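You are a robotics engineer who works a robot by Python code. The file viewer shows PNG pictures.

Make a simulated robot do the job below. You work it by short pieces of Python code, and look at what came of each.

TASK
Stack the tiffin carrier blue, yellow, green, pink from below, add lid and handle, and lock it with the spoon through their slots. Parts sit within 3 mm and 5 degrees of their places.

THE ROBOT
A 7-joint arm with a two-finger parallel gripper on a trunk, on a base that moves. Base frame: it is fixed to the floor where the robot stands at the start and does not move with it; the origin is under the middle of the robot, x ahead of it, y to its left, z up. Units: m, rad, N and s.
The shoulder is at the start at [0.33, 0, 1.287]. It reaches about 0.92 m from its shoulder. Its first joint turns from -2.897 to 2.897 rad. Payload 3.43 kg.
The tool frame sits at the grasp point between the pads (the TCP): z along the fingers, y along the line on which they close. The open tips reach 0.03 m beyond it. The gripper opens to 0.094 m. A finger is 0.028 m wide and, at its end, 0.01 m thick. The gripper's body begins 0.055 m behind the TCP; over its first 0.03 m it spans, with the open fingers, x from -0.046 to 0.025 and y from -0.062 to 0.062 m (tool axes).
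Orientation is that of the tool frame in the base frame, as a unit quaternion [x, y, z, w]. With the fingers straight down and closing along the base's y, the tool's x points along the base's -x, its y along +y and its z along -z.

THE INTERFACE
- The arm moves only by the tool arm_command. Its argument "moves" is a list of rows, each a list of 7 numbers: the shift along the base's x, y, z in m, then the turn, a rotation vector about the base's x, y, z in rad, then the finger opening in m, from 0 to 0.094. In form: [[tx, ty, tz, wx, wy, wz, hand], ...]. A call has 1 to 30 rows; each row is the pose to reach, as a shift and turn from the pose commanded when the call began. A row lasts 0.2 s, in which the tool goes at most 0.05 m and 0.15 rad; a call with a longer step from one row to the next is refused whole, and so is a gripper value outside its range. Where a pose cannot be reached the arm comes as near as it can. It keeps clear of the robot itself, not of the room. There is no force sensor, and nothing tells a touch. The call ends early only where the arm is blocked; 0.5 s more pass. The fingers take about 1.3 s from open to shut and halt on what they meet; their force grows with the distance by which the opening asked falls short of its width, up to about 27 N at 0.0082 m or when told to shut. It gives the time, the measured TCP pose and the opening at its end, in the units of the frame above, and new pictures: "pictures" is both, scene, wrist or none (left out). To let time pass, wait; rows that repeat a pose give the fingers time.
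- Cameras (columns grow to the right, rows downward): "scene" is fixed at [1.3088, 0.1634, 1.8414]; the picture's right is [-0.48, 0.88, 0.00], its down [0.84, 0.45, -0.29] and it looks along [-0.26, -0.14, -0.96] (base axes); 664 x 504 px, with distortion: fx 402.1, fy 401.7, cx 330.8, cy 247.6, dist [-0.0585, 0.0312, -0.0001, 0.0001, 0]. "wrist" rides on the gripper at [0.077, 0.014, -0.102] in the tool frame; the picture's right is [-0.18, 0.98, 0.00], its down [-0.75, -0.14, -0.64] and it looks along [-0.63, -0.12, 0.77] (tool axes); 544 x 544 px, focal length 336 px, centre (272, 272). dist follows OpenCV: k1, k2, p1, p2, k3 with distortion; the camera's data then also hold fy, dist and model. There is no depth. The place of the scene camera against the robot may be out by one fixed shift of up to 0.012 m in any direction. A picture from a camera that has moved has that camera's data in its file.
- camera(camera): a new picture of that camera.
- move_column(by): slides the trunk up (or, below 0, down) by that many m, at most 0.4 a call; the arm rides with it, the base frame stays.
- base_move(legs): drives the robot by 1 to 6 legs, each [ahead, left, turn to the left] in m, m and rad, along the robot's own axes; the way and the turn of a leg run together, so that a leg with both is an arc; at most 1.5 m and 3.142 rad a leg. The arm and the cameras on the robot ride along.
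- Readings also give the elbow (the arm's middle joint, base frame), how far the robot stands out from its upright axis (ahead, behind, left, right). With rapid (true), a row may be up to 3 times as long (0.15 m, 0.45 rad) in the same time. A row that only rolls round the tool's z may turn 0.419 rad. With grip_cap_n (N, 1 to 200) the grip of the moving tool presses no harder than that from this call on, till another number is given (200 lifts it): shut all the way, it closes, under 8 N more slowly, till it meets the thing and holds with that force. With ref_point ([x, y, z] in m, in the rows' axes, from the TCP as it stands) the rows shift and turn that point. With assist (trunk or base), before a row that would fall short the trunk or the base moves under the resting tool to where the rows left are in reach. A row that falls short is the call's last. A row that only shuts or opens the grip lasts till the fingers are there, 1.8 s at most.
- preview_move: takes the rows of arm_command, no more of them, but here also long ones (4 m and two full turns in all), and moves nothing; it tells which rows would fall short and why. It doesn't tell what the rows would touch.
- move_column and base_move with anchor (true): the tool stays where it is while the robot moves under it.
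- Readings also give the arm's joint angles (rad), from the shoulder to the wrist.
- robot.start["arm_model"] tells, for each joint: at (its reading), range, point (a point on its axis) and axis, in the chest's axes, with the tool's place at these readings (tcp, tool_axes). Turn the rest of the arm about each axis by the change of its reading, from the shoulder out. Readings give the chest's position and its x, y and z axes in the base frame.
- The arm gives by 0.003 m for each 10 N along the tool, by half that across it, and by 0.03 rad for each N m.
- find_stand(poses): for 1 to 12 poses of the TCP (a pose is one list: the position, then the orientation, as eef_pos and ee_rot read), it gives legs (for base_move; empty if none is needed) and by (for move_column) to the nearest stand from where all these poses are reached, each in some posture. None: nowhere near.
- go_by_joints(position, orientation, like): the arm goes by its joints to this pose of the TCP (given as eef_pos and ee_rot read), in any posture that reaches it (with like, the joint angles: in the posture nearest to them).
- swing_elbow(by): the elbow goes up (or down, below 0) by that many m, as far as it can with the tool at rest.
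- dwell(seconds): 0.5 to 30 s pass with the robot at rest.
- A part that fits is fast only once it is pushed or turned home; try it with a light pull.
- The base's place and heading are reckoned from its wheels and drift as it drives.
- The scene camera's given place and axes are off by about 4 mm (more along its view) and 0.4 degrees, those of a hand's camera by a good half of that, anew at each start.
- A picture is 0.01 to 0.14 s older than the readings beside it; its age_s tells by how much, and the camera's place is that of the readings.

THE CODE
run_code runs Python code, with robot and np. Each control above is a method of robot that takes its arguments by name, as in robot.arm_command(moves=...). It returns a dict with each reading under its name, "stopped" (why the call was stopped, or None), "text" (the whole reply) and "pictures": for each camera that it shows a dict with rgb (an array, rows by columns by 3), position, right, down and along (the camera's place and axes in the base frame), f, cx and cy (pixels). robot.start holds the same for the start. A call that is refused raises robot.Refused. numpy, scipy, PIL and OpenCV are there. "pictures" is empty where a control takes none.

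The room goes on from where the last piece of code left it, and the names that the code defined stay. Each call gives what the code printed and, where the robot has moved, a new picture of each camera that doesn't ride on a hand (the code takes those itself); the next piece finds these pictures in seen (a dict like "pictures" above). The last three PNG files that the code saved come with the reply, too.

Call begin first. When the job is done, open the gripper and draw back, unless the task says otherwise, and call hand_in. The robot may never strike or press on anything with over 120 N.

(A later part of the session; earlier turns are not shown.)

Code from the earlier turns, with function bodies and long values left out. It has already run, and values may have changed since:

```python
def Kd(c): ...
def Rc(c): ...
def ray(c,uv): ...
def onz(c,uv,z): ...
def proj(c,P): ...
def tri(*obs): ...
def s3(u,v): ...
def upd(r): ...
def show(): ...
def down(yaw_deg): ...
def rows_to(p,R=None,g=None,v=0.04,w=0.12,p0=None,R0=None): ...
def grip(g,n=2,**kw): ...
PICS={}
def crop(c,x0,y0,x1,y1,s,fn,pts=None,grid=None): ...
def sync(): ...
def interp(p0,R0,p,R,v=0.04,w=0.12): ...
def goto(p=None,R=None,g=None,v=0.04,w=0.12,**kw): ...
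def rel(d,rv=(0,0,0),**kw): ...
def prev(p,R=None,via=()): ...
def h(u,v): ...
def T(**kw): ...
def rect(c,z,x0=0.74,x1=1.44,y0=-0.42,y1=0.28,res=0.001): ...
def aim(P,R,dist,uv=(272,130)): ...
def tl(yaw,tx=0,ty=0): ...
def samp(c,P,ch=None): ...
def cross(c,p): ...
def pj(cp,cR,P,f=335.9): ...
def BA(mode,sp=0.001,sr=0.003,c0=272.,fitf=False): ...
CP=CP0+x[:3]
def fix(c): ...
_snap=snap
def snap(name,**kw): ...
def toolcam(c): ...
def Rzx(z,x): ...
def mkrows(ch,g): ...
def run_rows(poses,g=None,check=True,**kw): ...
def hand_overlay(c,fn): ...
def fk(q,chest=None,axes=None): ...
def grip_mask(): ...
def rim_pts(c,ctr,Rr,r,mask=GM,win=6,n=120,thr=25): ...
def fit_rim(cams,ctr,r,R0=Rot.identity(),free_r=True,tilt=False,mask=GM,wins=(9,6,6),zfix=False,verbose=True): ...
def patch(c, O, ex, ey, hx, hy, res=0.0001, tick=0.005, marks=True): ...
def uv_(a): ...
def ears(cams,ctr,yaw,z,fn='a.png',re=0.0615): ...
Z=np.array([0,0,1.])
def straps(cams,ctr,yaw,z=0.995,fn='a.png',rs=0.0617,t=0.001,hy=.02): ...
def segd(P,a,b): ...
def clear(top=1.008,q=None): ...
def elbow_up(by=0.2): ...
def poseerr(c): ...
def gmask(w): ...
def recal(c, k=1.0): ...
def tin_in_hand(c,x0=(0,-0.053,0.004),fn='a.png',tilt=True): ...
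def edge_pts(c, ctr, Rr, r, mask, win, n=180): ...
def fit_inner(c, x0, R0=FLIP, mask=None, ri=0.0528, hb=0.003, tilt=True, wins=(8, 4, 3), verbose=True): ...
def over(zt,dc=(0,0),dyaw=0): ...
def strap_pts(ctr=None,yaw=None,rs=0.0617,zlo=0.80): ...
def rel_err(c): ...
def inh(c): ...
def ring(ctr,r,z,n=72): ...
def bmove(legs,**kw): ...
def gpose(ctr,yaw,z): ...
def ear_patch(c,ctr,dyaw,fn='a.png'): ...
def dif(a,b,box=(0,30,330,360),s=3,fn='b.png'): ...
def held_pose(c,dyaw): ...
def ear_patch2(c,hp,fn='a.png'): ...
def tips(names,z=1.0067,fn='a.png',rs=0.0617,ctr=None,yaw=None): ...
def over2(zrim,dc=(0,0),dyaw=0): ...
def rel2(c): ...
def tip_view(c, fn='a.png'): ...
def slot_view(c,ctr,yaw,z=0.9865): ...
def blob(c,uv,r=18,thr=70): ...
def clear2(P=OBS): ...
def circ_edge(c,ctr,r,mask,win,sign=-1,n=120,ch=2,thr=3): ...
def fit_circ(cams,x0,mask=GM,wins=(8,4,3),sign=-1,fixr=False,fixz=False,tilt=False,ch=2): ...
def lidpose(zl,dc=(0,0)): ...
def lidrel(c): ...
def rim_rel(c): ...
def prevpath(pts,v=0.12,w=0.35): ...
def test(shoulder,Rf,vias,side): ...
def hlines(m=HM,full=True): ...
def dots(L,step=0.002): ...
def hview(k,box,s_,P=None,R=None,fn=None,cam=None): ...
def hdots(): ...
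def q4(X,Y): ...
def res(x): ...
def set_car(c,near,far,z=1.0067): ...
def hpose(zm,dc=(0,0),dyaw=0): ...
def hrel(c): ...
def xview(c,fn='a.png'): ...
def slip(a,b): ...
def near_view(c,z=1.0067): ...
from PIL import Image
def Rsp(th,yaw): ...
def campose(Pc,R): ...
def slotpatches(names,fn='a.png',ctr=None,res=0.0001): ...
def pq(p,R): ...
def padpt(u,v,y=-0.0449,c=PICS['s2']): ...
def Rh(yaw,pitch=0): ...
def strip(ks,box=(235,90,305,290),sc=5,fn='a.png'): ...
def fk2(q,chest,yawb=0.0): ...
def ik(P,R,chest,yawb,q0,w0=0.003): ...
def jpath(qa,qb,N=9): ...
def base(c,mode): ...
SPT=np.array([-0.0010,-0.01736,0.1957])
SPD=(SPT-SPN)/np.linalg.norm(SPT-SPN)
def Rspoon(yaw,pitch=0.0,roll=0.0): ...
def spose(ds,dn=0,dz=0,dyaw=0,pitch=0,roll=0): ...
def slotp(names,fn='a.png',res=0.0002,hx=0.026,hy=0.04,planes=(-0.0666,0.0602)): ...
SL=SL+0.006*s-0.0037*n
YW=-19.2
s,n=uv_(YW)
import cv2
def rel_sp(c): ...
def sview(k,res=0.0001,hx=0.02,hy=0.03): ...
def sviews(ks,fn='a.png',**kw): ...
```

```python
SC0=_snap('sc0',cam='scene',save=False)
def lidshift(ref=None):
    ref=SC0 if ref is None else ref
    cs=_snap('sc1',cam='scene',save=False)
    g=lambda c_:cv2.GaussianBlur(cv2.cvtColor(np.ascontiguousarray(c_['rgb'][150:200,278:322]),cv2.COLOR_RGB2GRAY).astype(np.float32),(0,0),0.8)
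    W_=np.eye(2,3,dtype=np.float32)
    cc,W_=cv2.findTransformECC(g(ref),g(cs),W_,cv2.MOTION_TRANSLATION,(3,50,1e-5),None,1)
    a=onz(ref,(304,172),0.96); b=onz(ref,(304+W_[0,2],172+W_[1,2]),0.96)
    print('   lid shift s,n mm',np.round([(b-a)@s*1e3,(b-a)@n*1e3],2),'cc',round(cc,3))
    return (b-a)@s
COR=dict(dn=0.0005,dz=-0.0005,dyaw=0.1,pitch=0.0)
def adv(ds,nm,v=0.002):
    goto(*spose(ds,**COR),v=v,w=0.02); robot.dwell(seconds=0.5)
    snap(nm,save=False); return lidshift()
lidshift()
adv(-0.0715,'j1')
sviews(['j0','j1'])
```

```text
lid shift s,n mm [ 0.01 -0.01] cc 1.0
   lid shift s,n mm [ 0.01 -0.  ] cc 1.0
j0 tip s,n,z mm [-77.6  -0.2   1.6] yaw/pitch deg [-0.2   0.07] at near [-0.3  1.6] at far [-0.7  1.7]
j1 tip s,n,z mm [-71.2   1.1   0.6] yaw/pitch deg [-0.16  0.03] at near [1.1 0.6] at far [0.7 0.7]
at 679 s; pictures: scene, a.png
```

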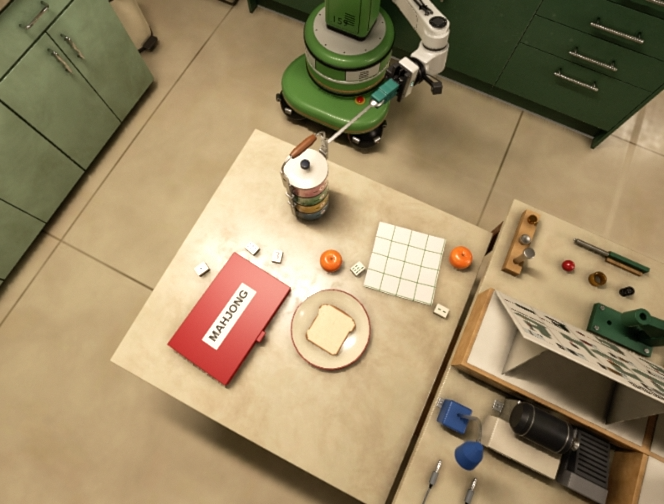

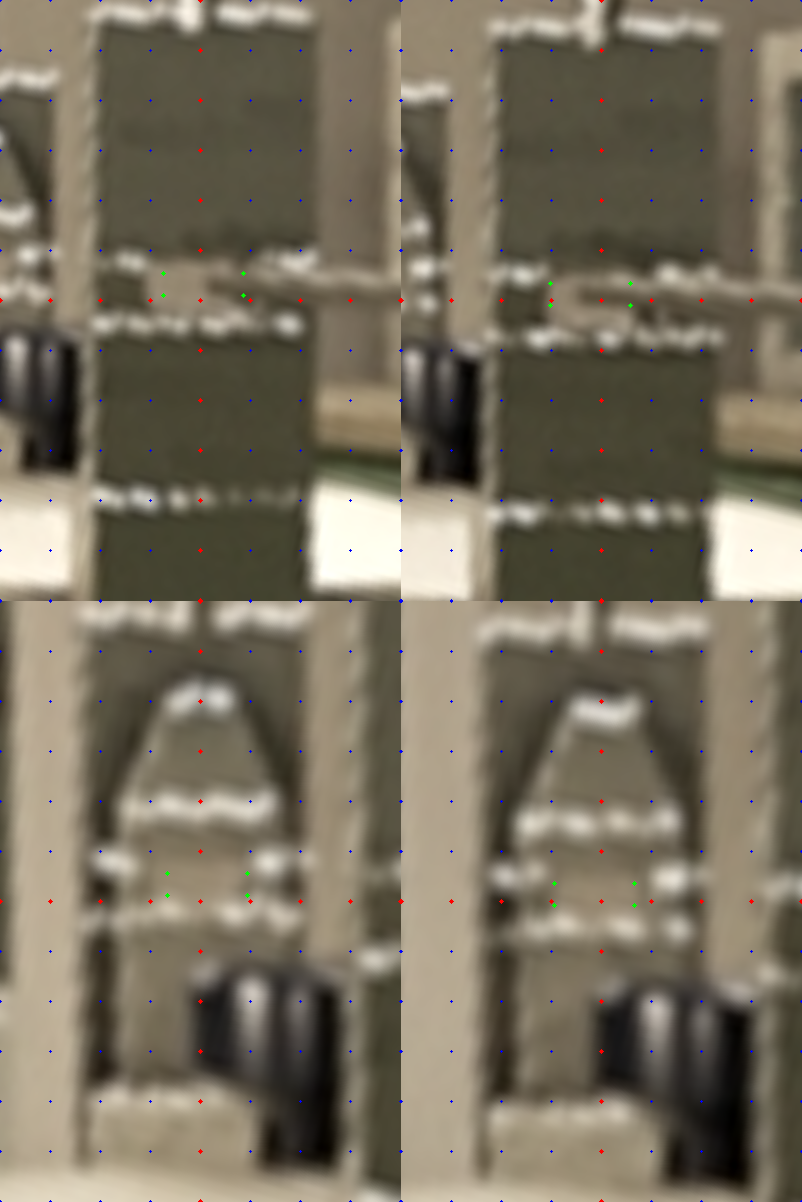

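```python
COR.update(dn=0.0,dz=-0.0012)
ks=[]
for ds,nm in [(-0.0665,'j2'),(-0.062,'j3'),(-0.056,'j4')]:
    d=adv(ds,nm); ks.append(nm)
    if abs(d)>0.0005: break
sviews(ks)
```

```text
lid shift s,n mm [-0. -0.] cc 1.0
   lid shift s,n mm [0.02 0.02] cc 1.0
   lid shift s,n mm [0. 0.] cc 1.0
j2 tip s,n,z mm [-65.6  -0.7  -0. ] yaw/pitch deg [-0.16  0.04] at near [-0.7 -0. ] at far [-1.1  0.1]
j3 tip s,n,z mm [-61.2  -1.2  -0.4] yaw/pitch deg [-0.2   0.04] at near [-1.1 -0.4] at far [-1.6 -0.3]
j4 tip s,n,z mm [-56.6  -0.6   0.1] yaw/pitch deg [-0.12  0.05] at near [-0.6  0.1] at far [-0.8  0.2]
at 687 s; pictures: scene, a.png
```

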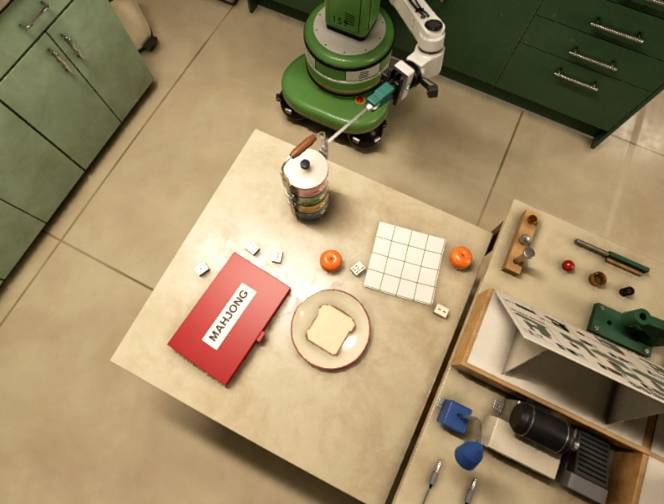

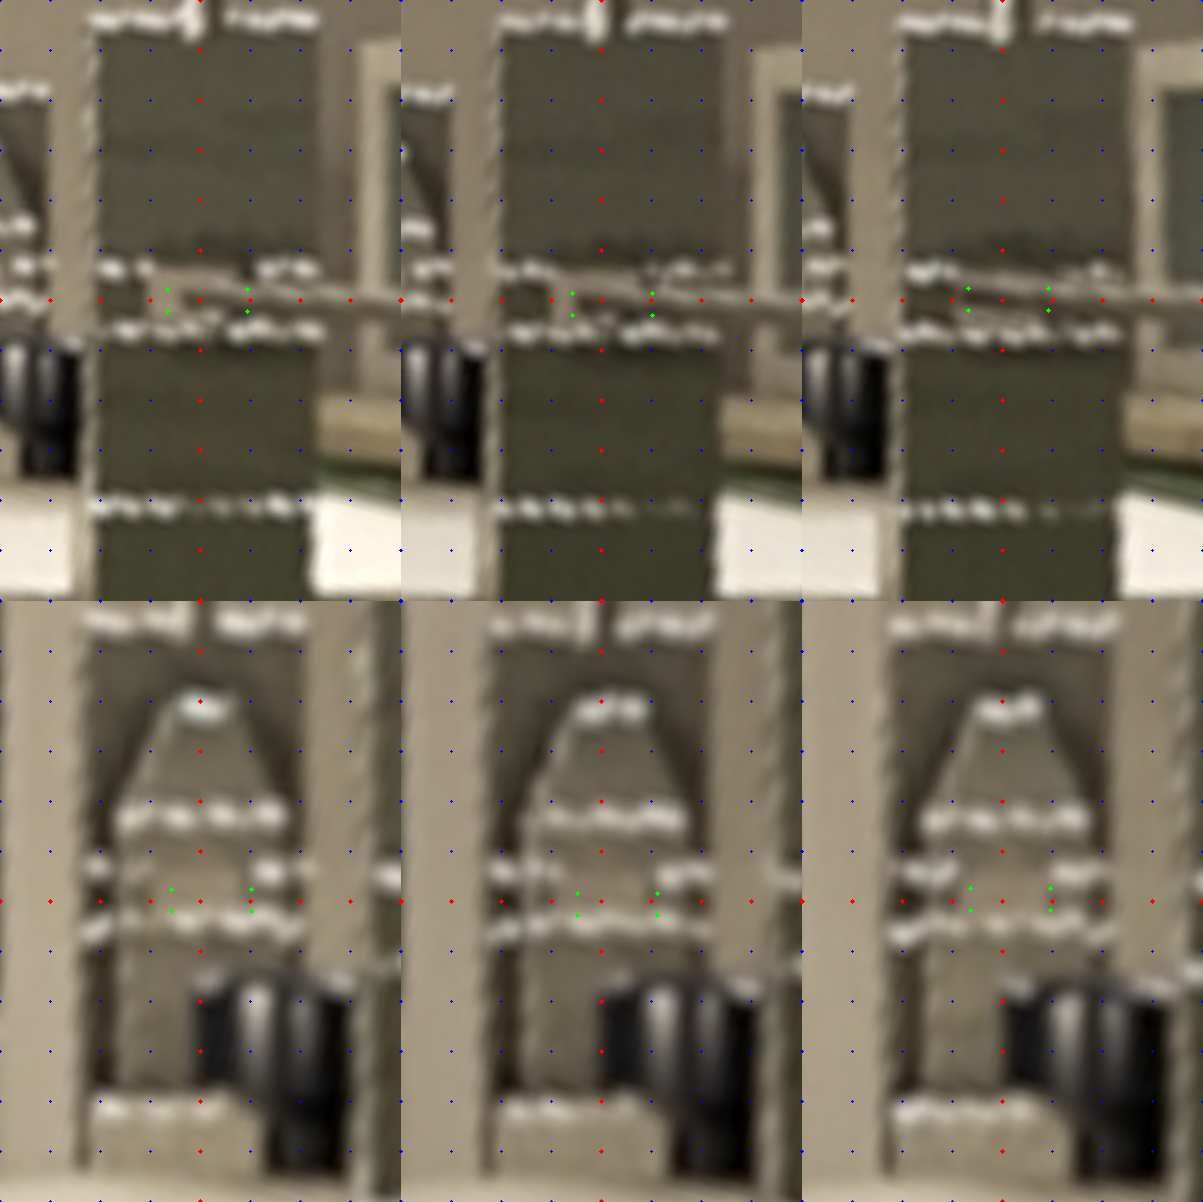

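```python
COR.update(dn=0.0002)
ks=[]
for ds,nm in [(-0.050,'j5'),(-0.042,'j6'),(-0.030,'j7'),(-0.018,'j8')]:
    d=adv(ds,nm); ks.append(nm)
    if abs(d)>0.0008: break
sviews(ks)
strip(ks,box=(225,85,285,185),sc=6,fn='b.png')
```

```text
lid shift s,n mm [ 0.   -0.01] cc 1.0
   lid shift s,n mm [-0.01  0.07] cc 0.999
   lid shift s,n mm [0.03 0.04] cc 0.997
   lid shift s,n mm [0.11 0.08] cc 0.992
j5 tip s,n,z mm [-50.5   0.1   0.6] yaw/pitch deg [-0.13  0.04] at near [0.1 0.6] at far [-0.1  0.7]
j6 tip s,n,z mm [-41.9   1.4  -0.5] yaw/pitch deg [ 0.28 -0.  ] at near [ 1.3 -0.5] at far [ 1.9 -0.6]
j7 tip s,n,z mm [-31.1   1.    1.8] yaw/pitch deg [0.35 0.02] at near [0.8 1.8] at far [1.5 1.8]
j8 tip s,n,z mm [-18.7   0.9  -0.3] yaw/pitch deg [ 0.38 -0.02] at near [ 0.6 -0.2] at far [ 1.4 -0.3]
at 699 s; pictures: scene, a.png, b.png
```

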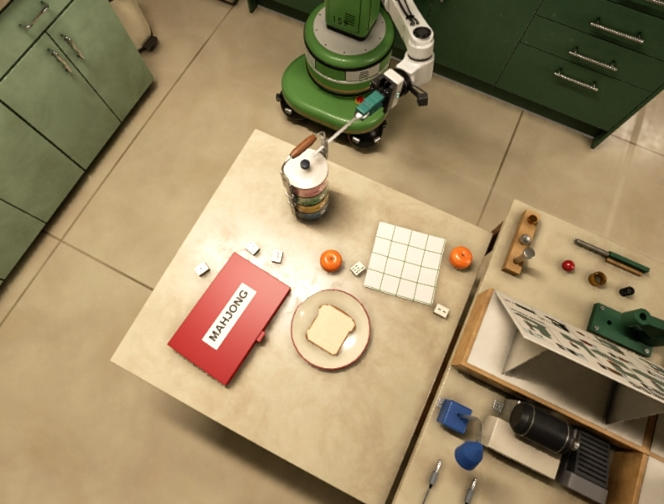

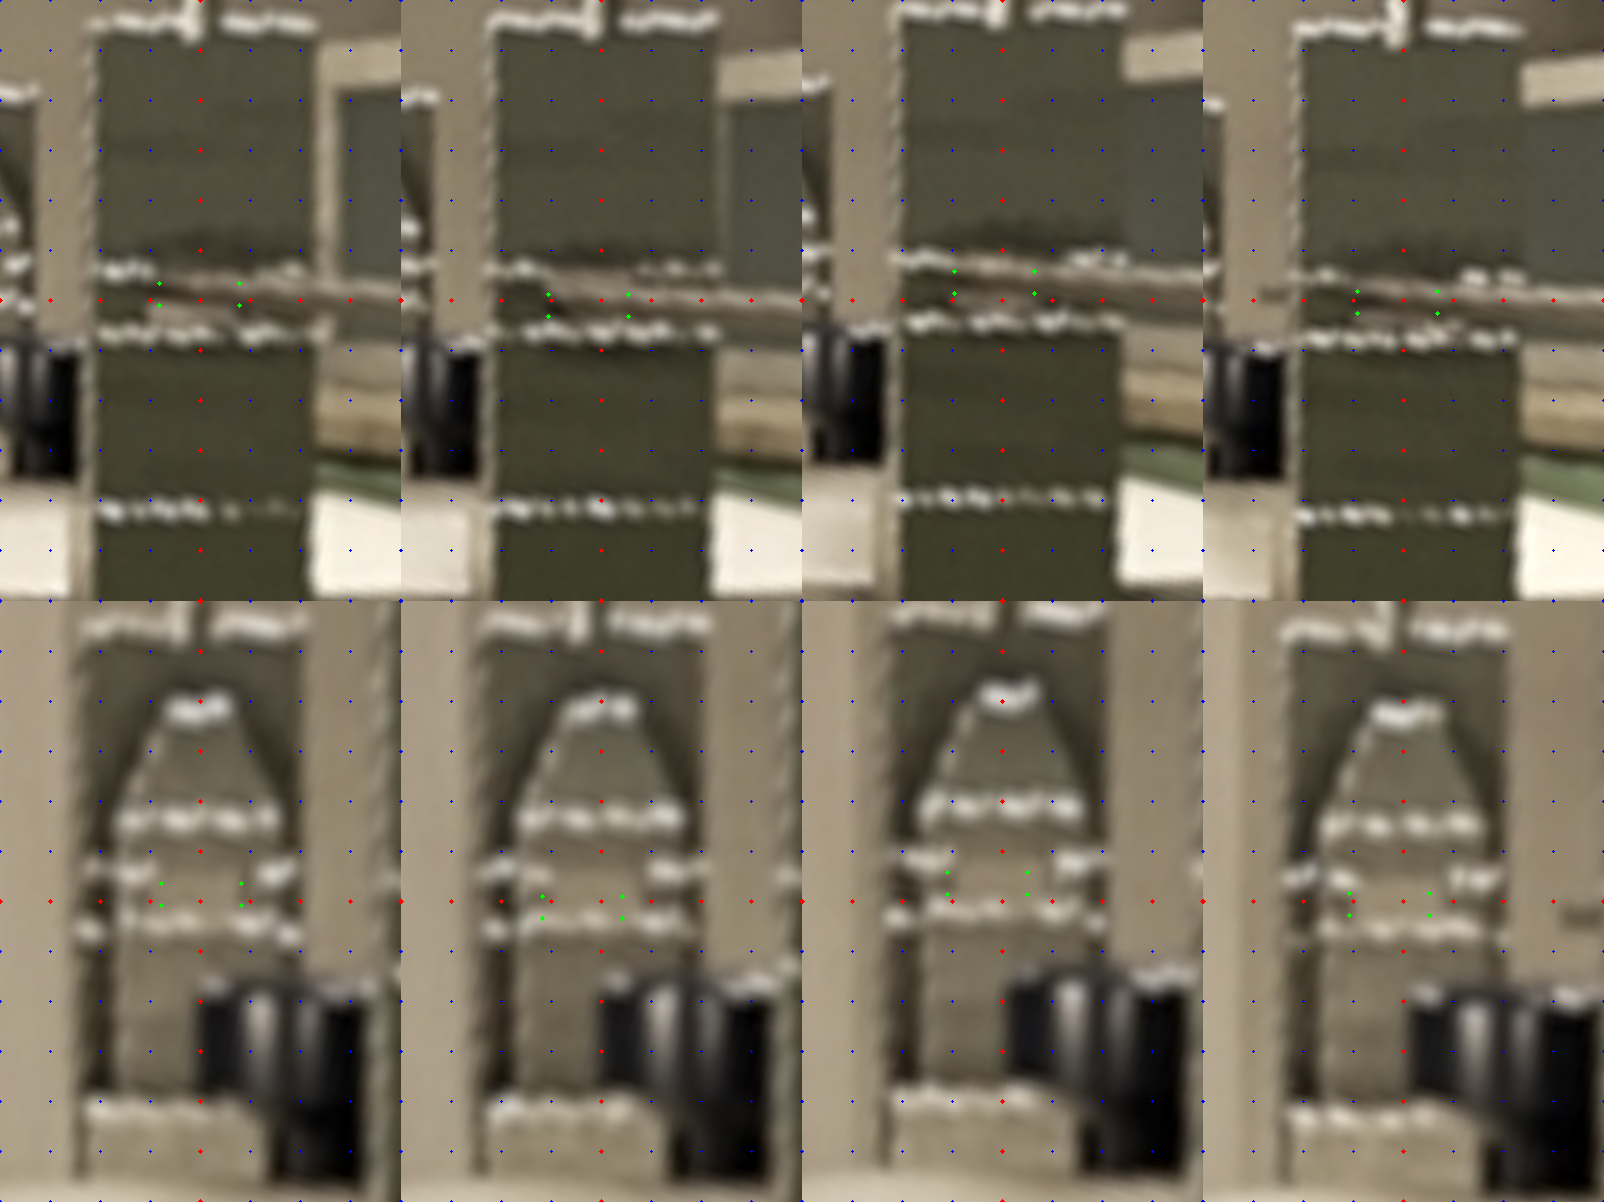

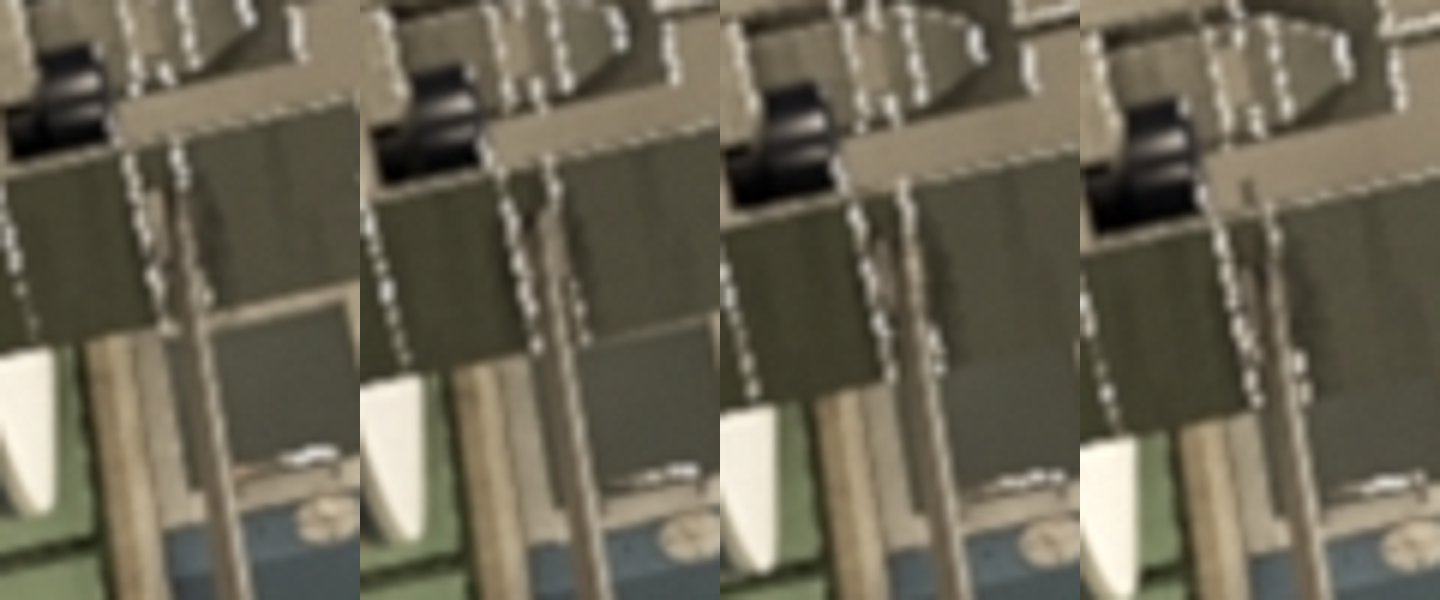

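```python
MK=np.full(SC0['rgb'].shape[:2],0,np.uint8); MK[160:205,278:332]=255
cv2.line(MK,(345,127),(283,190),0,9)
def lidshift(ref=None):
    ref=SC0 if ref is None else ref
    cs=_snap('sc1',cam='scene',save=False)
    sl=(slice(150,215),slice(270,340))
    g=lambda c_:cv2.GaussianBlur(cv2.cvtColor(np.ascontiguousarray(c_['rgb'][sl]),cv2.COLOR_RGB2GRAY).astype(np.float32),(0,0),0.8)
    W_=np.eye(2,3,dtype=np.float32)
    cc,W_=cv2.findTransformECC(g(ref),g(cs),W_,cv2.MOTION_TRANSLATION,(3,50,1e-5),np.ascontiguousarray(MK[sl]),1)
    a=onz(ref,(304,172),0.96); b=onz(ref,(304+W_[0,2],172+W_[1,2]),0.96)
    print('   lid shift s,n mm',np.round([(b-a)@s*1e3,(b-a)@n*1e3],2),'cc',round(cc,3))
    return (b-a)@s
lidshift()
COR.update(dn=-0.0005,dyaw=-0.15)
ks=[]
for ds,nm in [(-0.002,'j9'),(0.016,'j10'),(0.034,'j11'),(0.050,'j12')]:
    d=adv(ds,nm); ks.append(nm)
    if abs(d)>0.0008: break
sviews(ks)
```

```text
lid shift s,n mm [0.03 0.13] cc 0.998
   lid shift s,n mm [0.08 0.27] cc 0.996
   lid shift s,n mm [0.01 0.07] cc 0.991
   lid shift s,n mm [-0.    0.13] cc 0.992
   lid shift s,n mm [-0.06  0.2 ] cc 0.992
j9 tip s,n,z mm [-1.6  0.4 -0.3] yaw/pitch deg [-0.17 -0.14] at near [ 0.6 -0.1] at far [ 0.2 -0.4]
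j10 tip s,n,z mm [15.6 -0.8  0.2] yaw/pitch deg [-0.19 -0.06] at near [-0.6  0.2] at far [-1.   0.1]
j11 tip s,n,z mm [34.3  0.2  0.1] yaw/pitch deg [-0.24  0.02] at near [0.6 0.1] at far [0.1 0.1]
j12 tip s,n,z mm [50.1  1.4 -0.4] yaw/pitch deg [-0.13 -0.06] at near [ 1.7 -0.3] at far [ 1.4 -0.5]
at 715 s; pictures: scene, a.png
```

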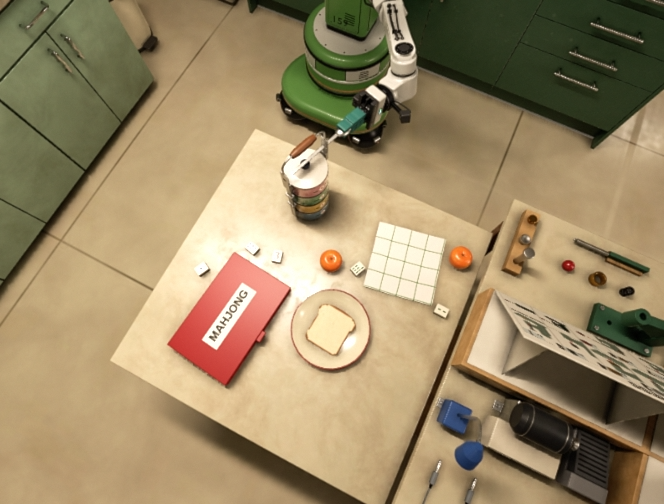

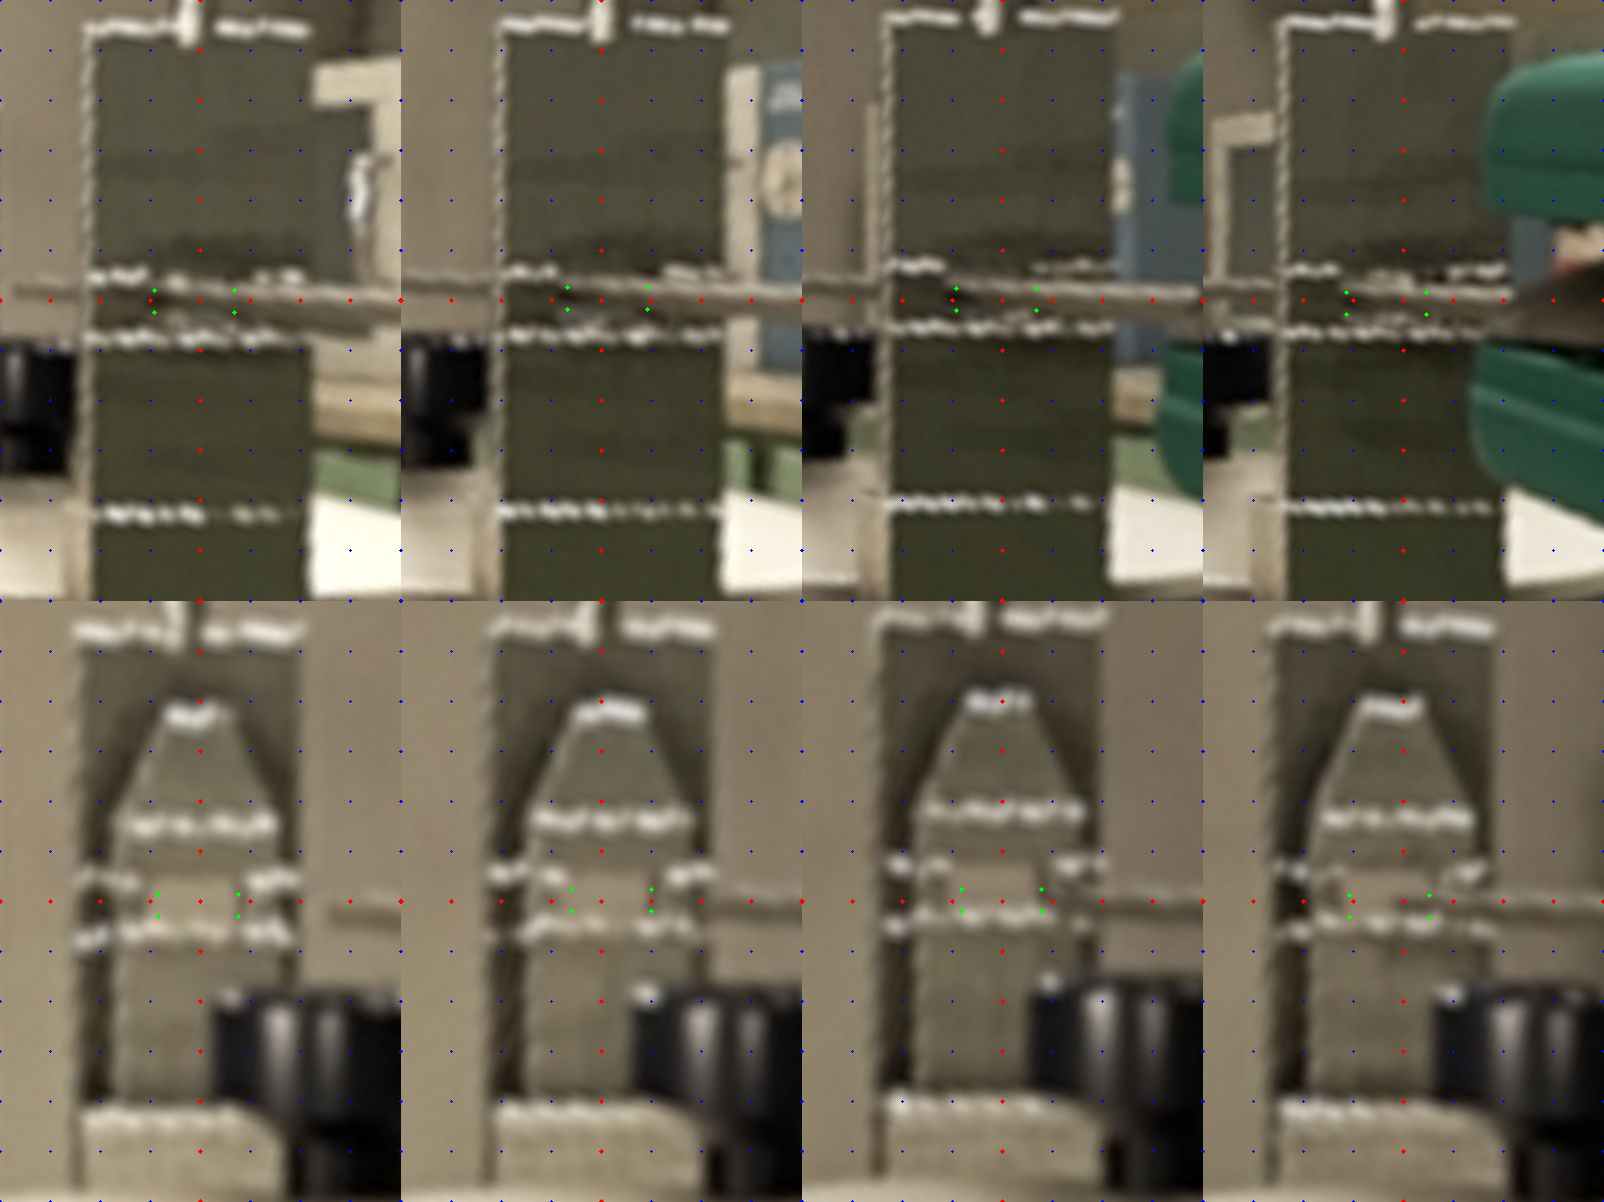

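```python
COR.update(dn=-0.0007,dz=-0.0005)
ks=[]
for ds,nm in [(0.056,'j13'),(0.0615,'j14'),(0.066,'j15'),(0.071,'j16')]:
    d=adv(ds,nm,v=0.0015); ks.append(nm)
    if abs(d)>0.0006: break
sviews(ks)
```

```text
lid shift s,n mm [-0.08  0.14] cc 0.99
   lid shift s,n mm [-0.1   0.16] cc 0.991
   lid shift s,n mm [-0.18  0.14] cc 0.991
   lid shift s,n mm [-0.15  0.17] cc 0.991
j13 tip s,n,z mm [55.9 -0.5  0.8] yaw/pitch deg [-0.19 -0.13] at near [-0.1  1.1] at far [-0.5  0.8]
j14 tip s,n,z mm [60.1 -0.7  1.4] yaw/pitch deg [-0.21 -0.01] at near [-0.3  1.4] at far [-0.7  1.4]
j15 tip s,n,z mm [65.2 -0.7 -0.3] yaw/pitch deg [-0.13 -0.06] at near [-0.4 -0.2] at far [-0.7 -0.3]
j16 tip s,n,z mm [71.7 -1.1  0.8] yaw/pitch deg [-0.24  0.02] at near [-0.5  0.8] at far [-1.   0.8]
at 726 s; pictures: scene, a.png
```

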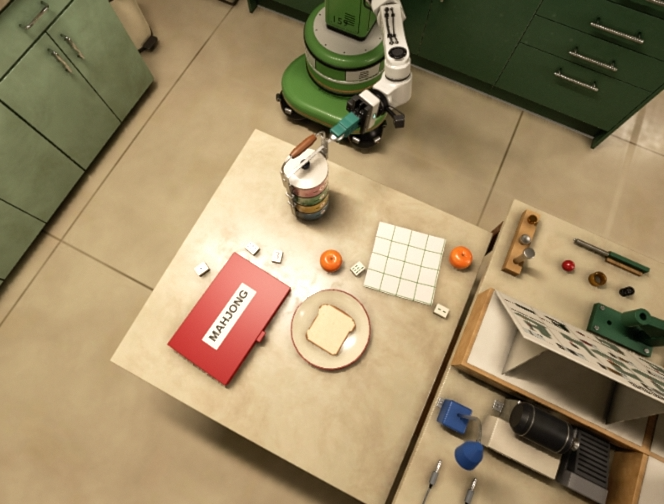

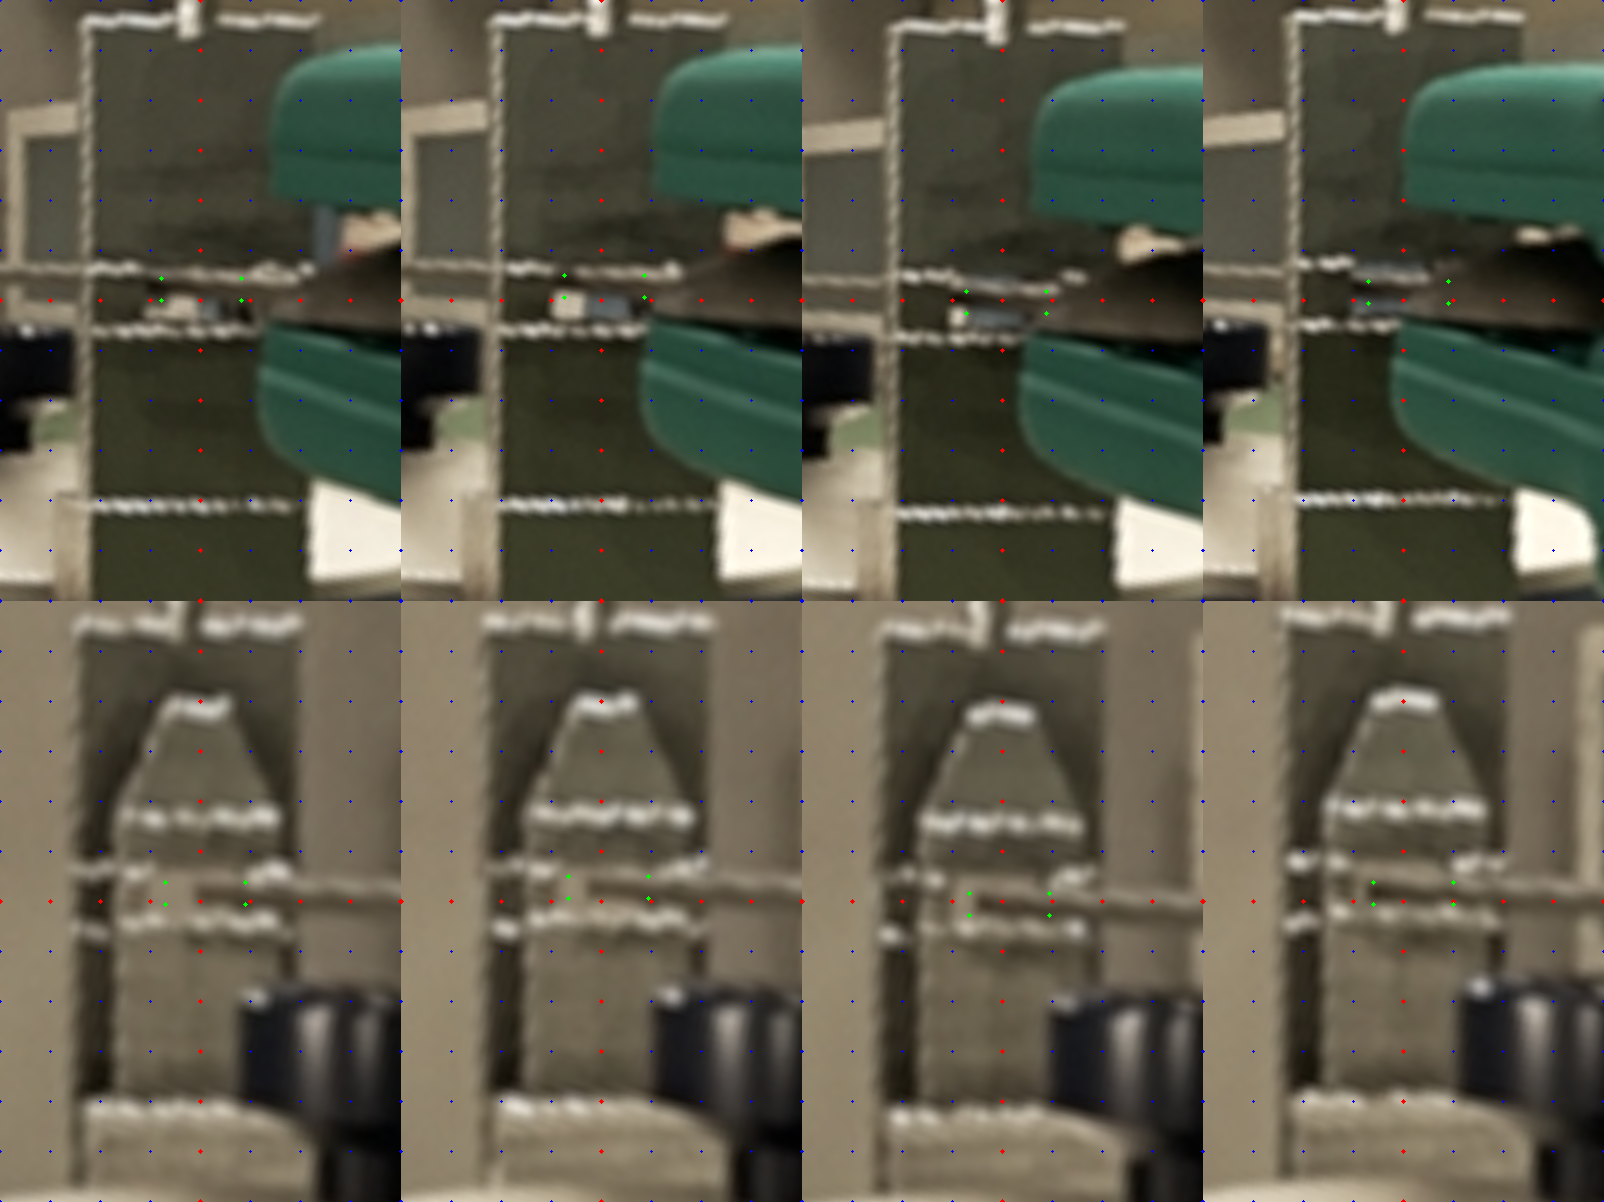

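```python
COR.update(dn=-0.0003,dz=-0.0005)
ks=[]
for ds,nm in [(0.078,'j17'),(0.084,'j18'),(0.087,'j19'),(0.0885,'j20'),(0.090,'j21'),(0.0915,'j22'),(0.093,'j23')]:
    d=adv(ds,nm,v=0.0015); ks.append(nm); print(np.round(rel_sp(PICS[nm])[0]*1e3,1))
    if d>0.0002: break
sviews(ks[-4:])
c=snap('jend',save=True)
```

```text
lid shift s,n mm [-0.42  0.13] cc 0.987
[78.1 -1.  -0.4]
   lid shift s,n mm [-0.44  0.16] cc 0.988
[82.5  0.5  0.2]
   lid shift s,n mm [-0.48  0.09] cc 0.986
[87.  -0.7 -0.2]
   lid shift s,n mm [-0.54  0.17] cc 0.985
[89.6 -1.   0.6]
   lid shift s,n mm [-0.49  0.15] cc 0.985
[89.9 -0.6  0.2]
   lid shift s,n mm [-0.55  0.15] cc 0.985
[91.5 -0.7  0.8]
   lid shift s,n mm [0.05 0.04] cc 0.985
[93.1 -1.4  0. ]
j20 tip s,n,z mm [89.6 -1.   0.6] yaw/pitch deg [-0.2  -0.08] at near [-0.5  0.8] at far [-0.9  0.6]
j21 tip s,n,z mm [89.9 -0.6  0.2] yaw/pitch deg [-0.21 -0.1 ] at near [-0.1  0.5] at far [-0.5  0.3]
j22 tip s,n,z mm [91.5 -0.7  0.8] yaw/pitch deg [-0.13 -0.05] at near [-0.4  0.9] at far [-0.7  0.8]
j23 tip s,n,z mm [93.1 -1.4  0. ] yaw/pitch deg [-0.17  0.01] at near [-1.  0.] at far [-1.3  0. ]
at 744 s; pictures: scene, a.png, jend.png
```

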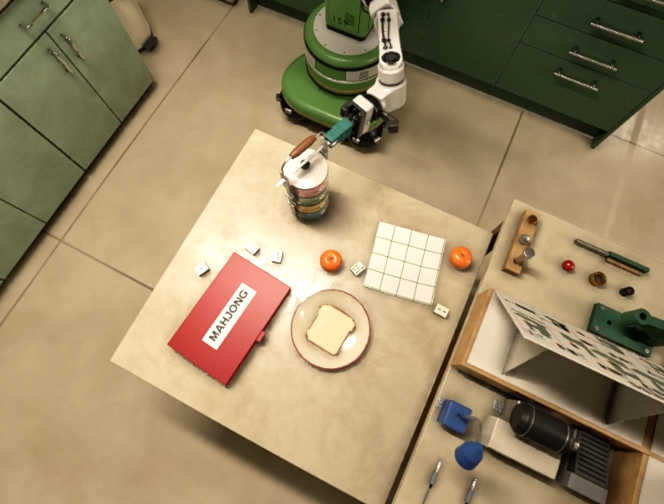

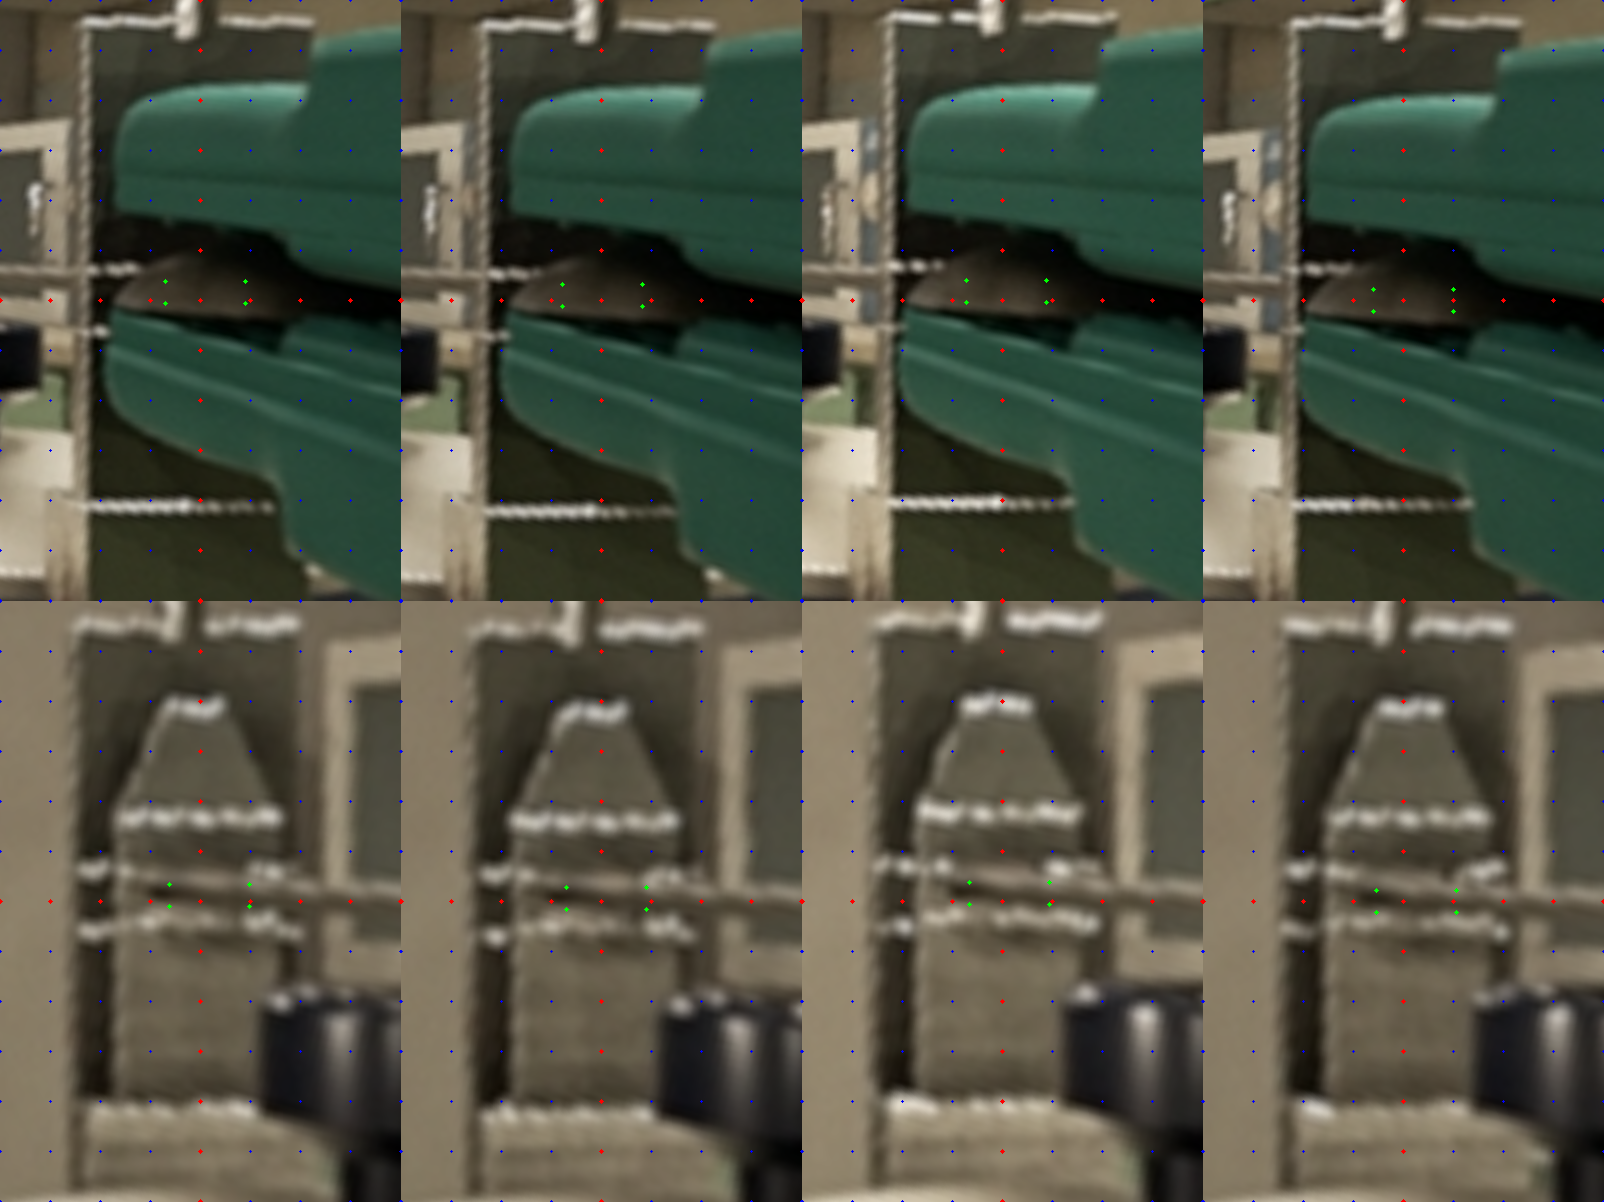

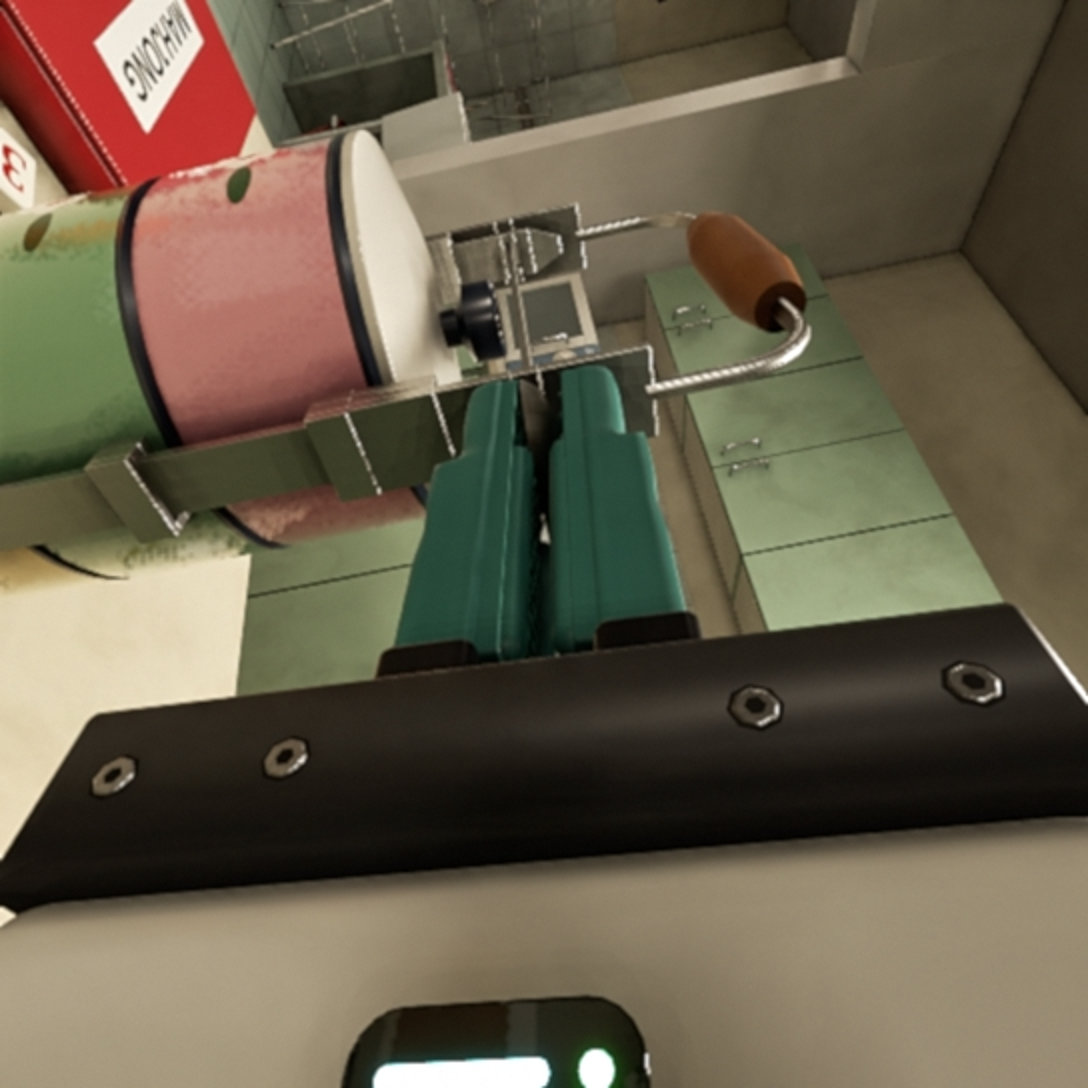

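```python
adv(0.0921,'j24',v=0.001)
grip(0.016,n=2); lidshift(); c=snap('o1',save=False)
grip(0.04,n=2); lidshift(); c=snap('o2',save=True)
goto(*spose(0.04,**COR),v=0.008); robot.dwell(seconds=0.5); lidshift(); c=snap('o3',save=True); show()
```

```text
lid shift s,n mm [-0.33  0.15] cc 0.985
   lid shift s,n mm [-0.27  0.09] cc 0.987
   lid shift s,n mm [-0.3  0.1] cc 0.987
   lid shift s,n mm [-0.3   0.08] cc 0.987
t 754.0 p [ 0.7791 -0.0849  0.9903] q [0.553 0.391 0.426 0.6  ] w 0.0397 
 j [-2.265, 0.688, 1.539, 1.859, 0.956, 0.857, -0.244] elbow [0.3053, -0.2134, 0.982] base [0.0907, -0.4173, -0.015] chest [0.4252, -0.42, 1.2698]
at 754 s; pictures: scene, o2.png, o3.png
```

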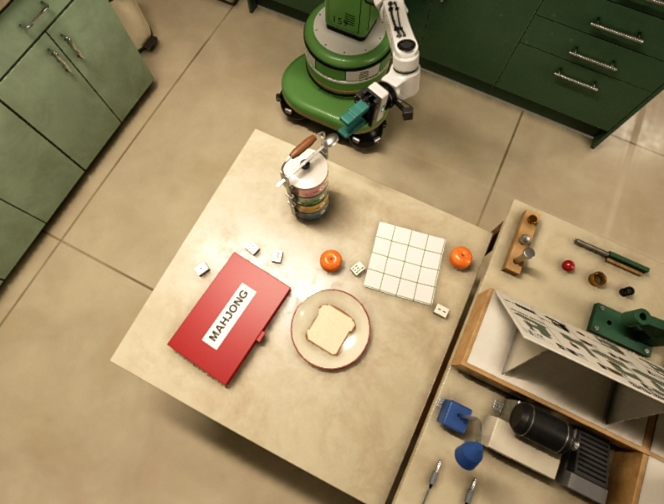

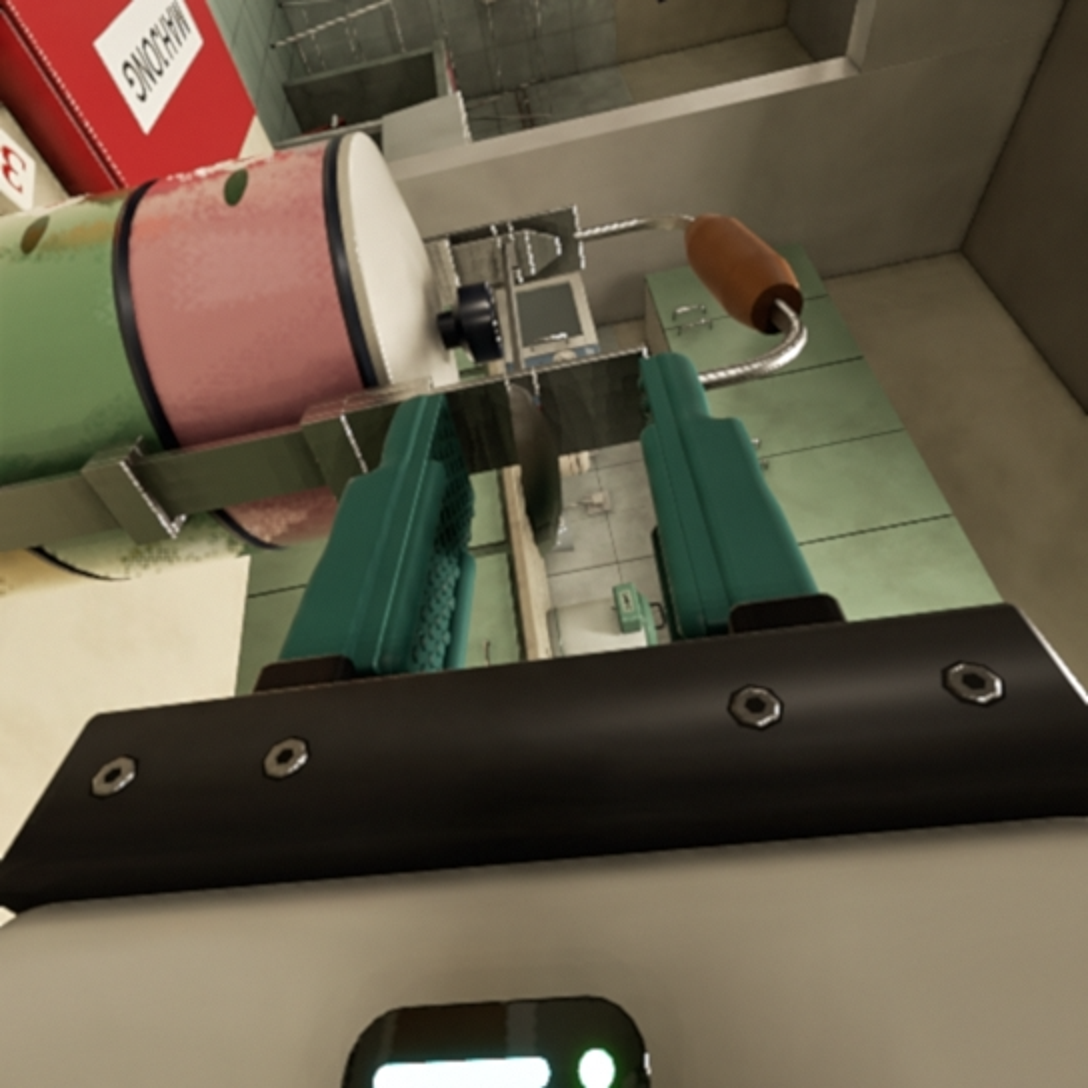

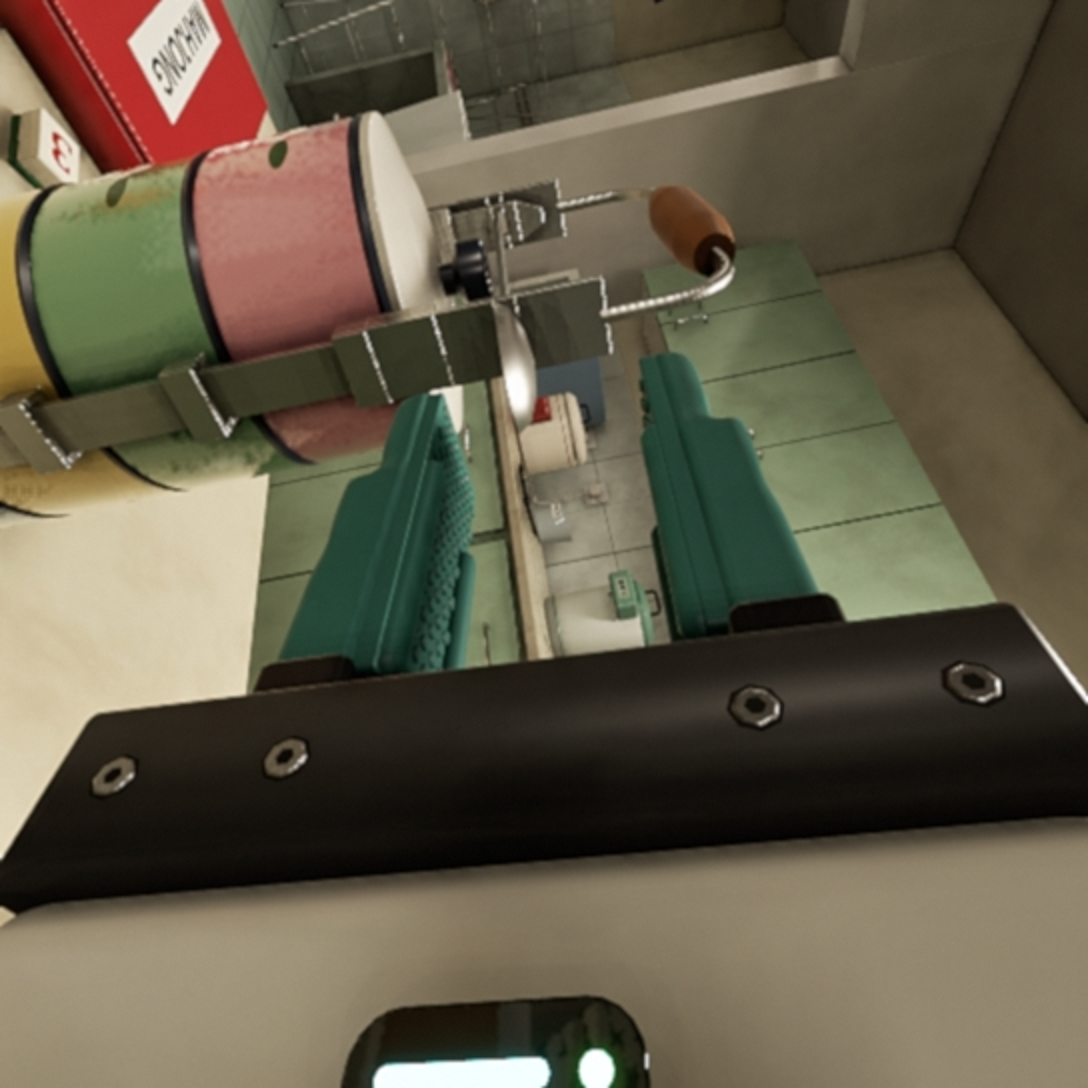

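```python
goto(*spose(-0.05,**COR),v=0.03)
r=bmove([[0,-0.18,0]])
Rv=Rh(88); Pc=SL-0.26*n+Z*0.015; pv=Pc-Rv.apply(CP); print(pv)
print(prevpath([(np.array([0.78,-0.36,1.0]),Rh(20)),(np.array([0.86,-0.35,1.0]),Rh(55)),(pv,Rv)]))
```

```text
t 757.2 p [ 0.693  -0.2352  0.99  ] q [0.5528 0.3899 0.4259 0.6008] w 0.0397 
 j [-2.445, 0.714, 1.525, 1.827, 0.864, 1.056, -0.206] elbow [0.2643, -0.4108, 0.9886] base [0.0914, -0.5955, -0.015] chest [0.4226, -0.6022, 1.2709]
[0.629, 0.45, 0.505, 0.333]
[ 0.9184 -0.2854  0.9894]
(6, 'every row is in reach')
at 757 s; pictures: scene
```

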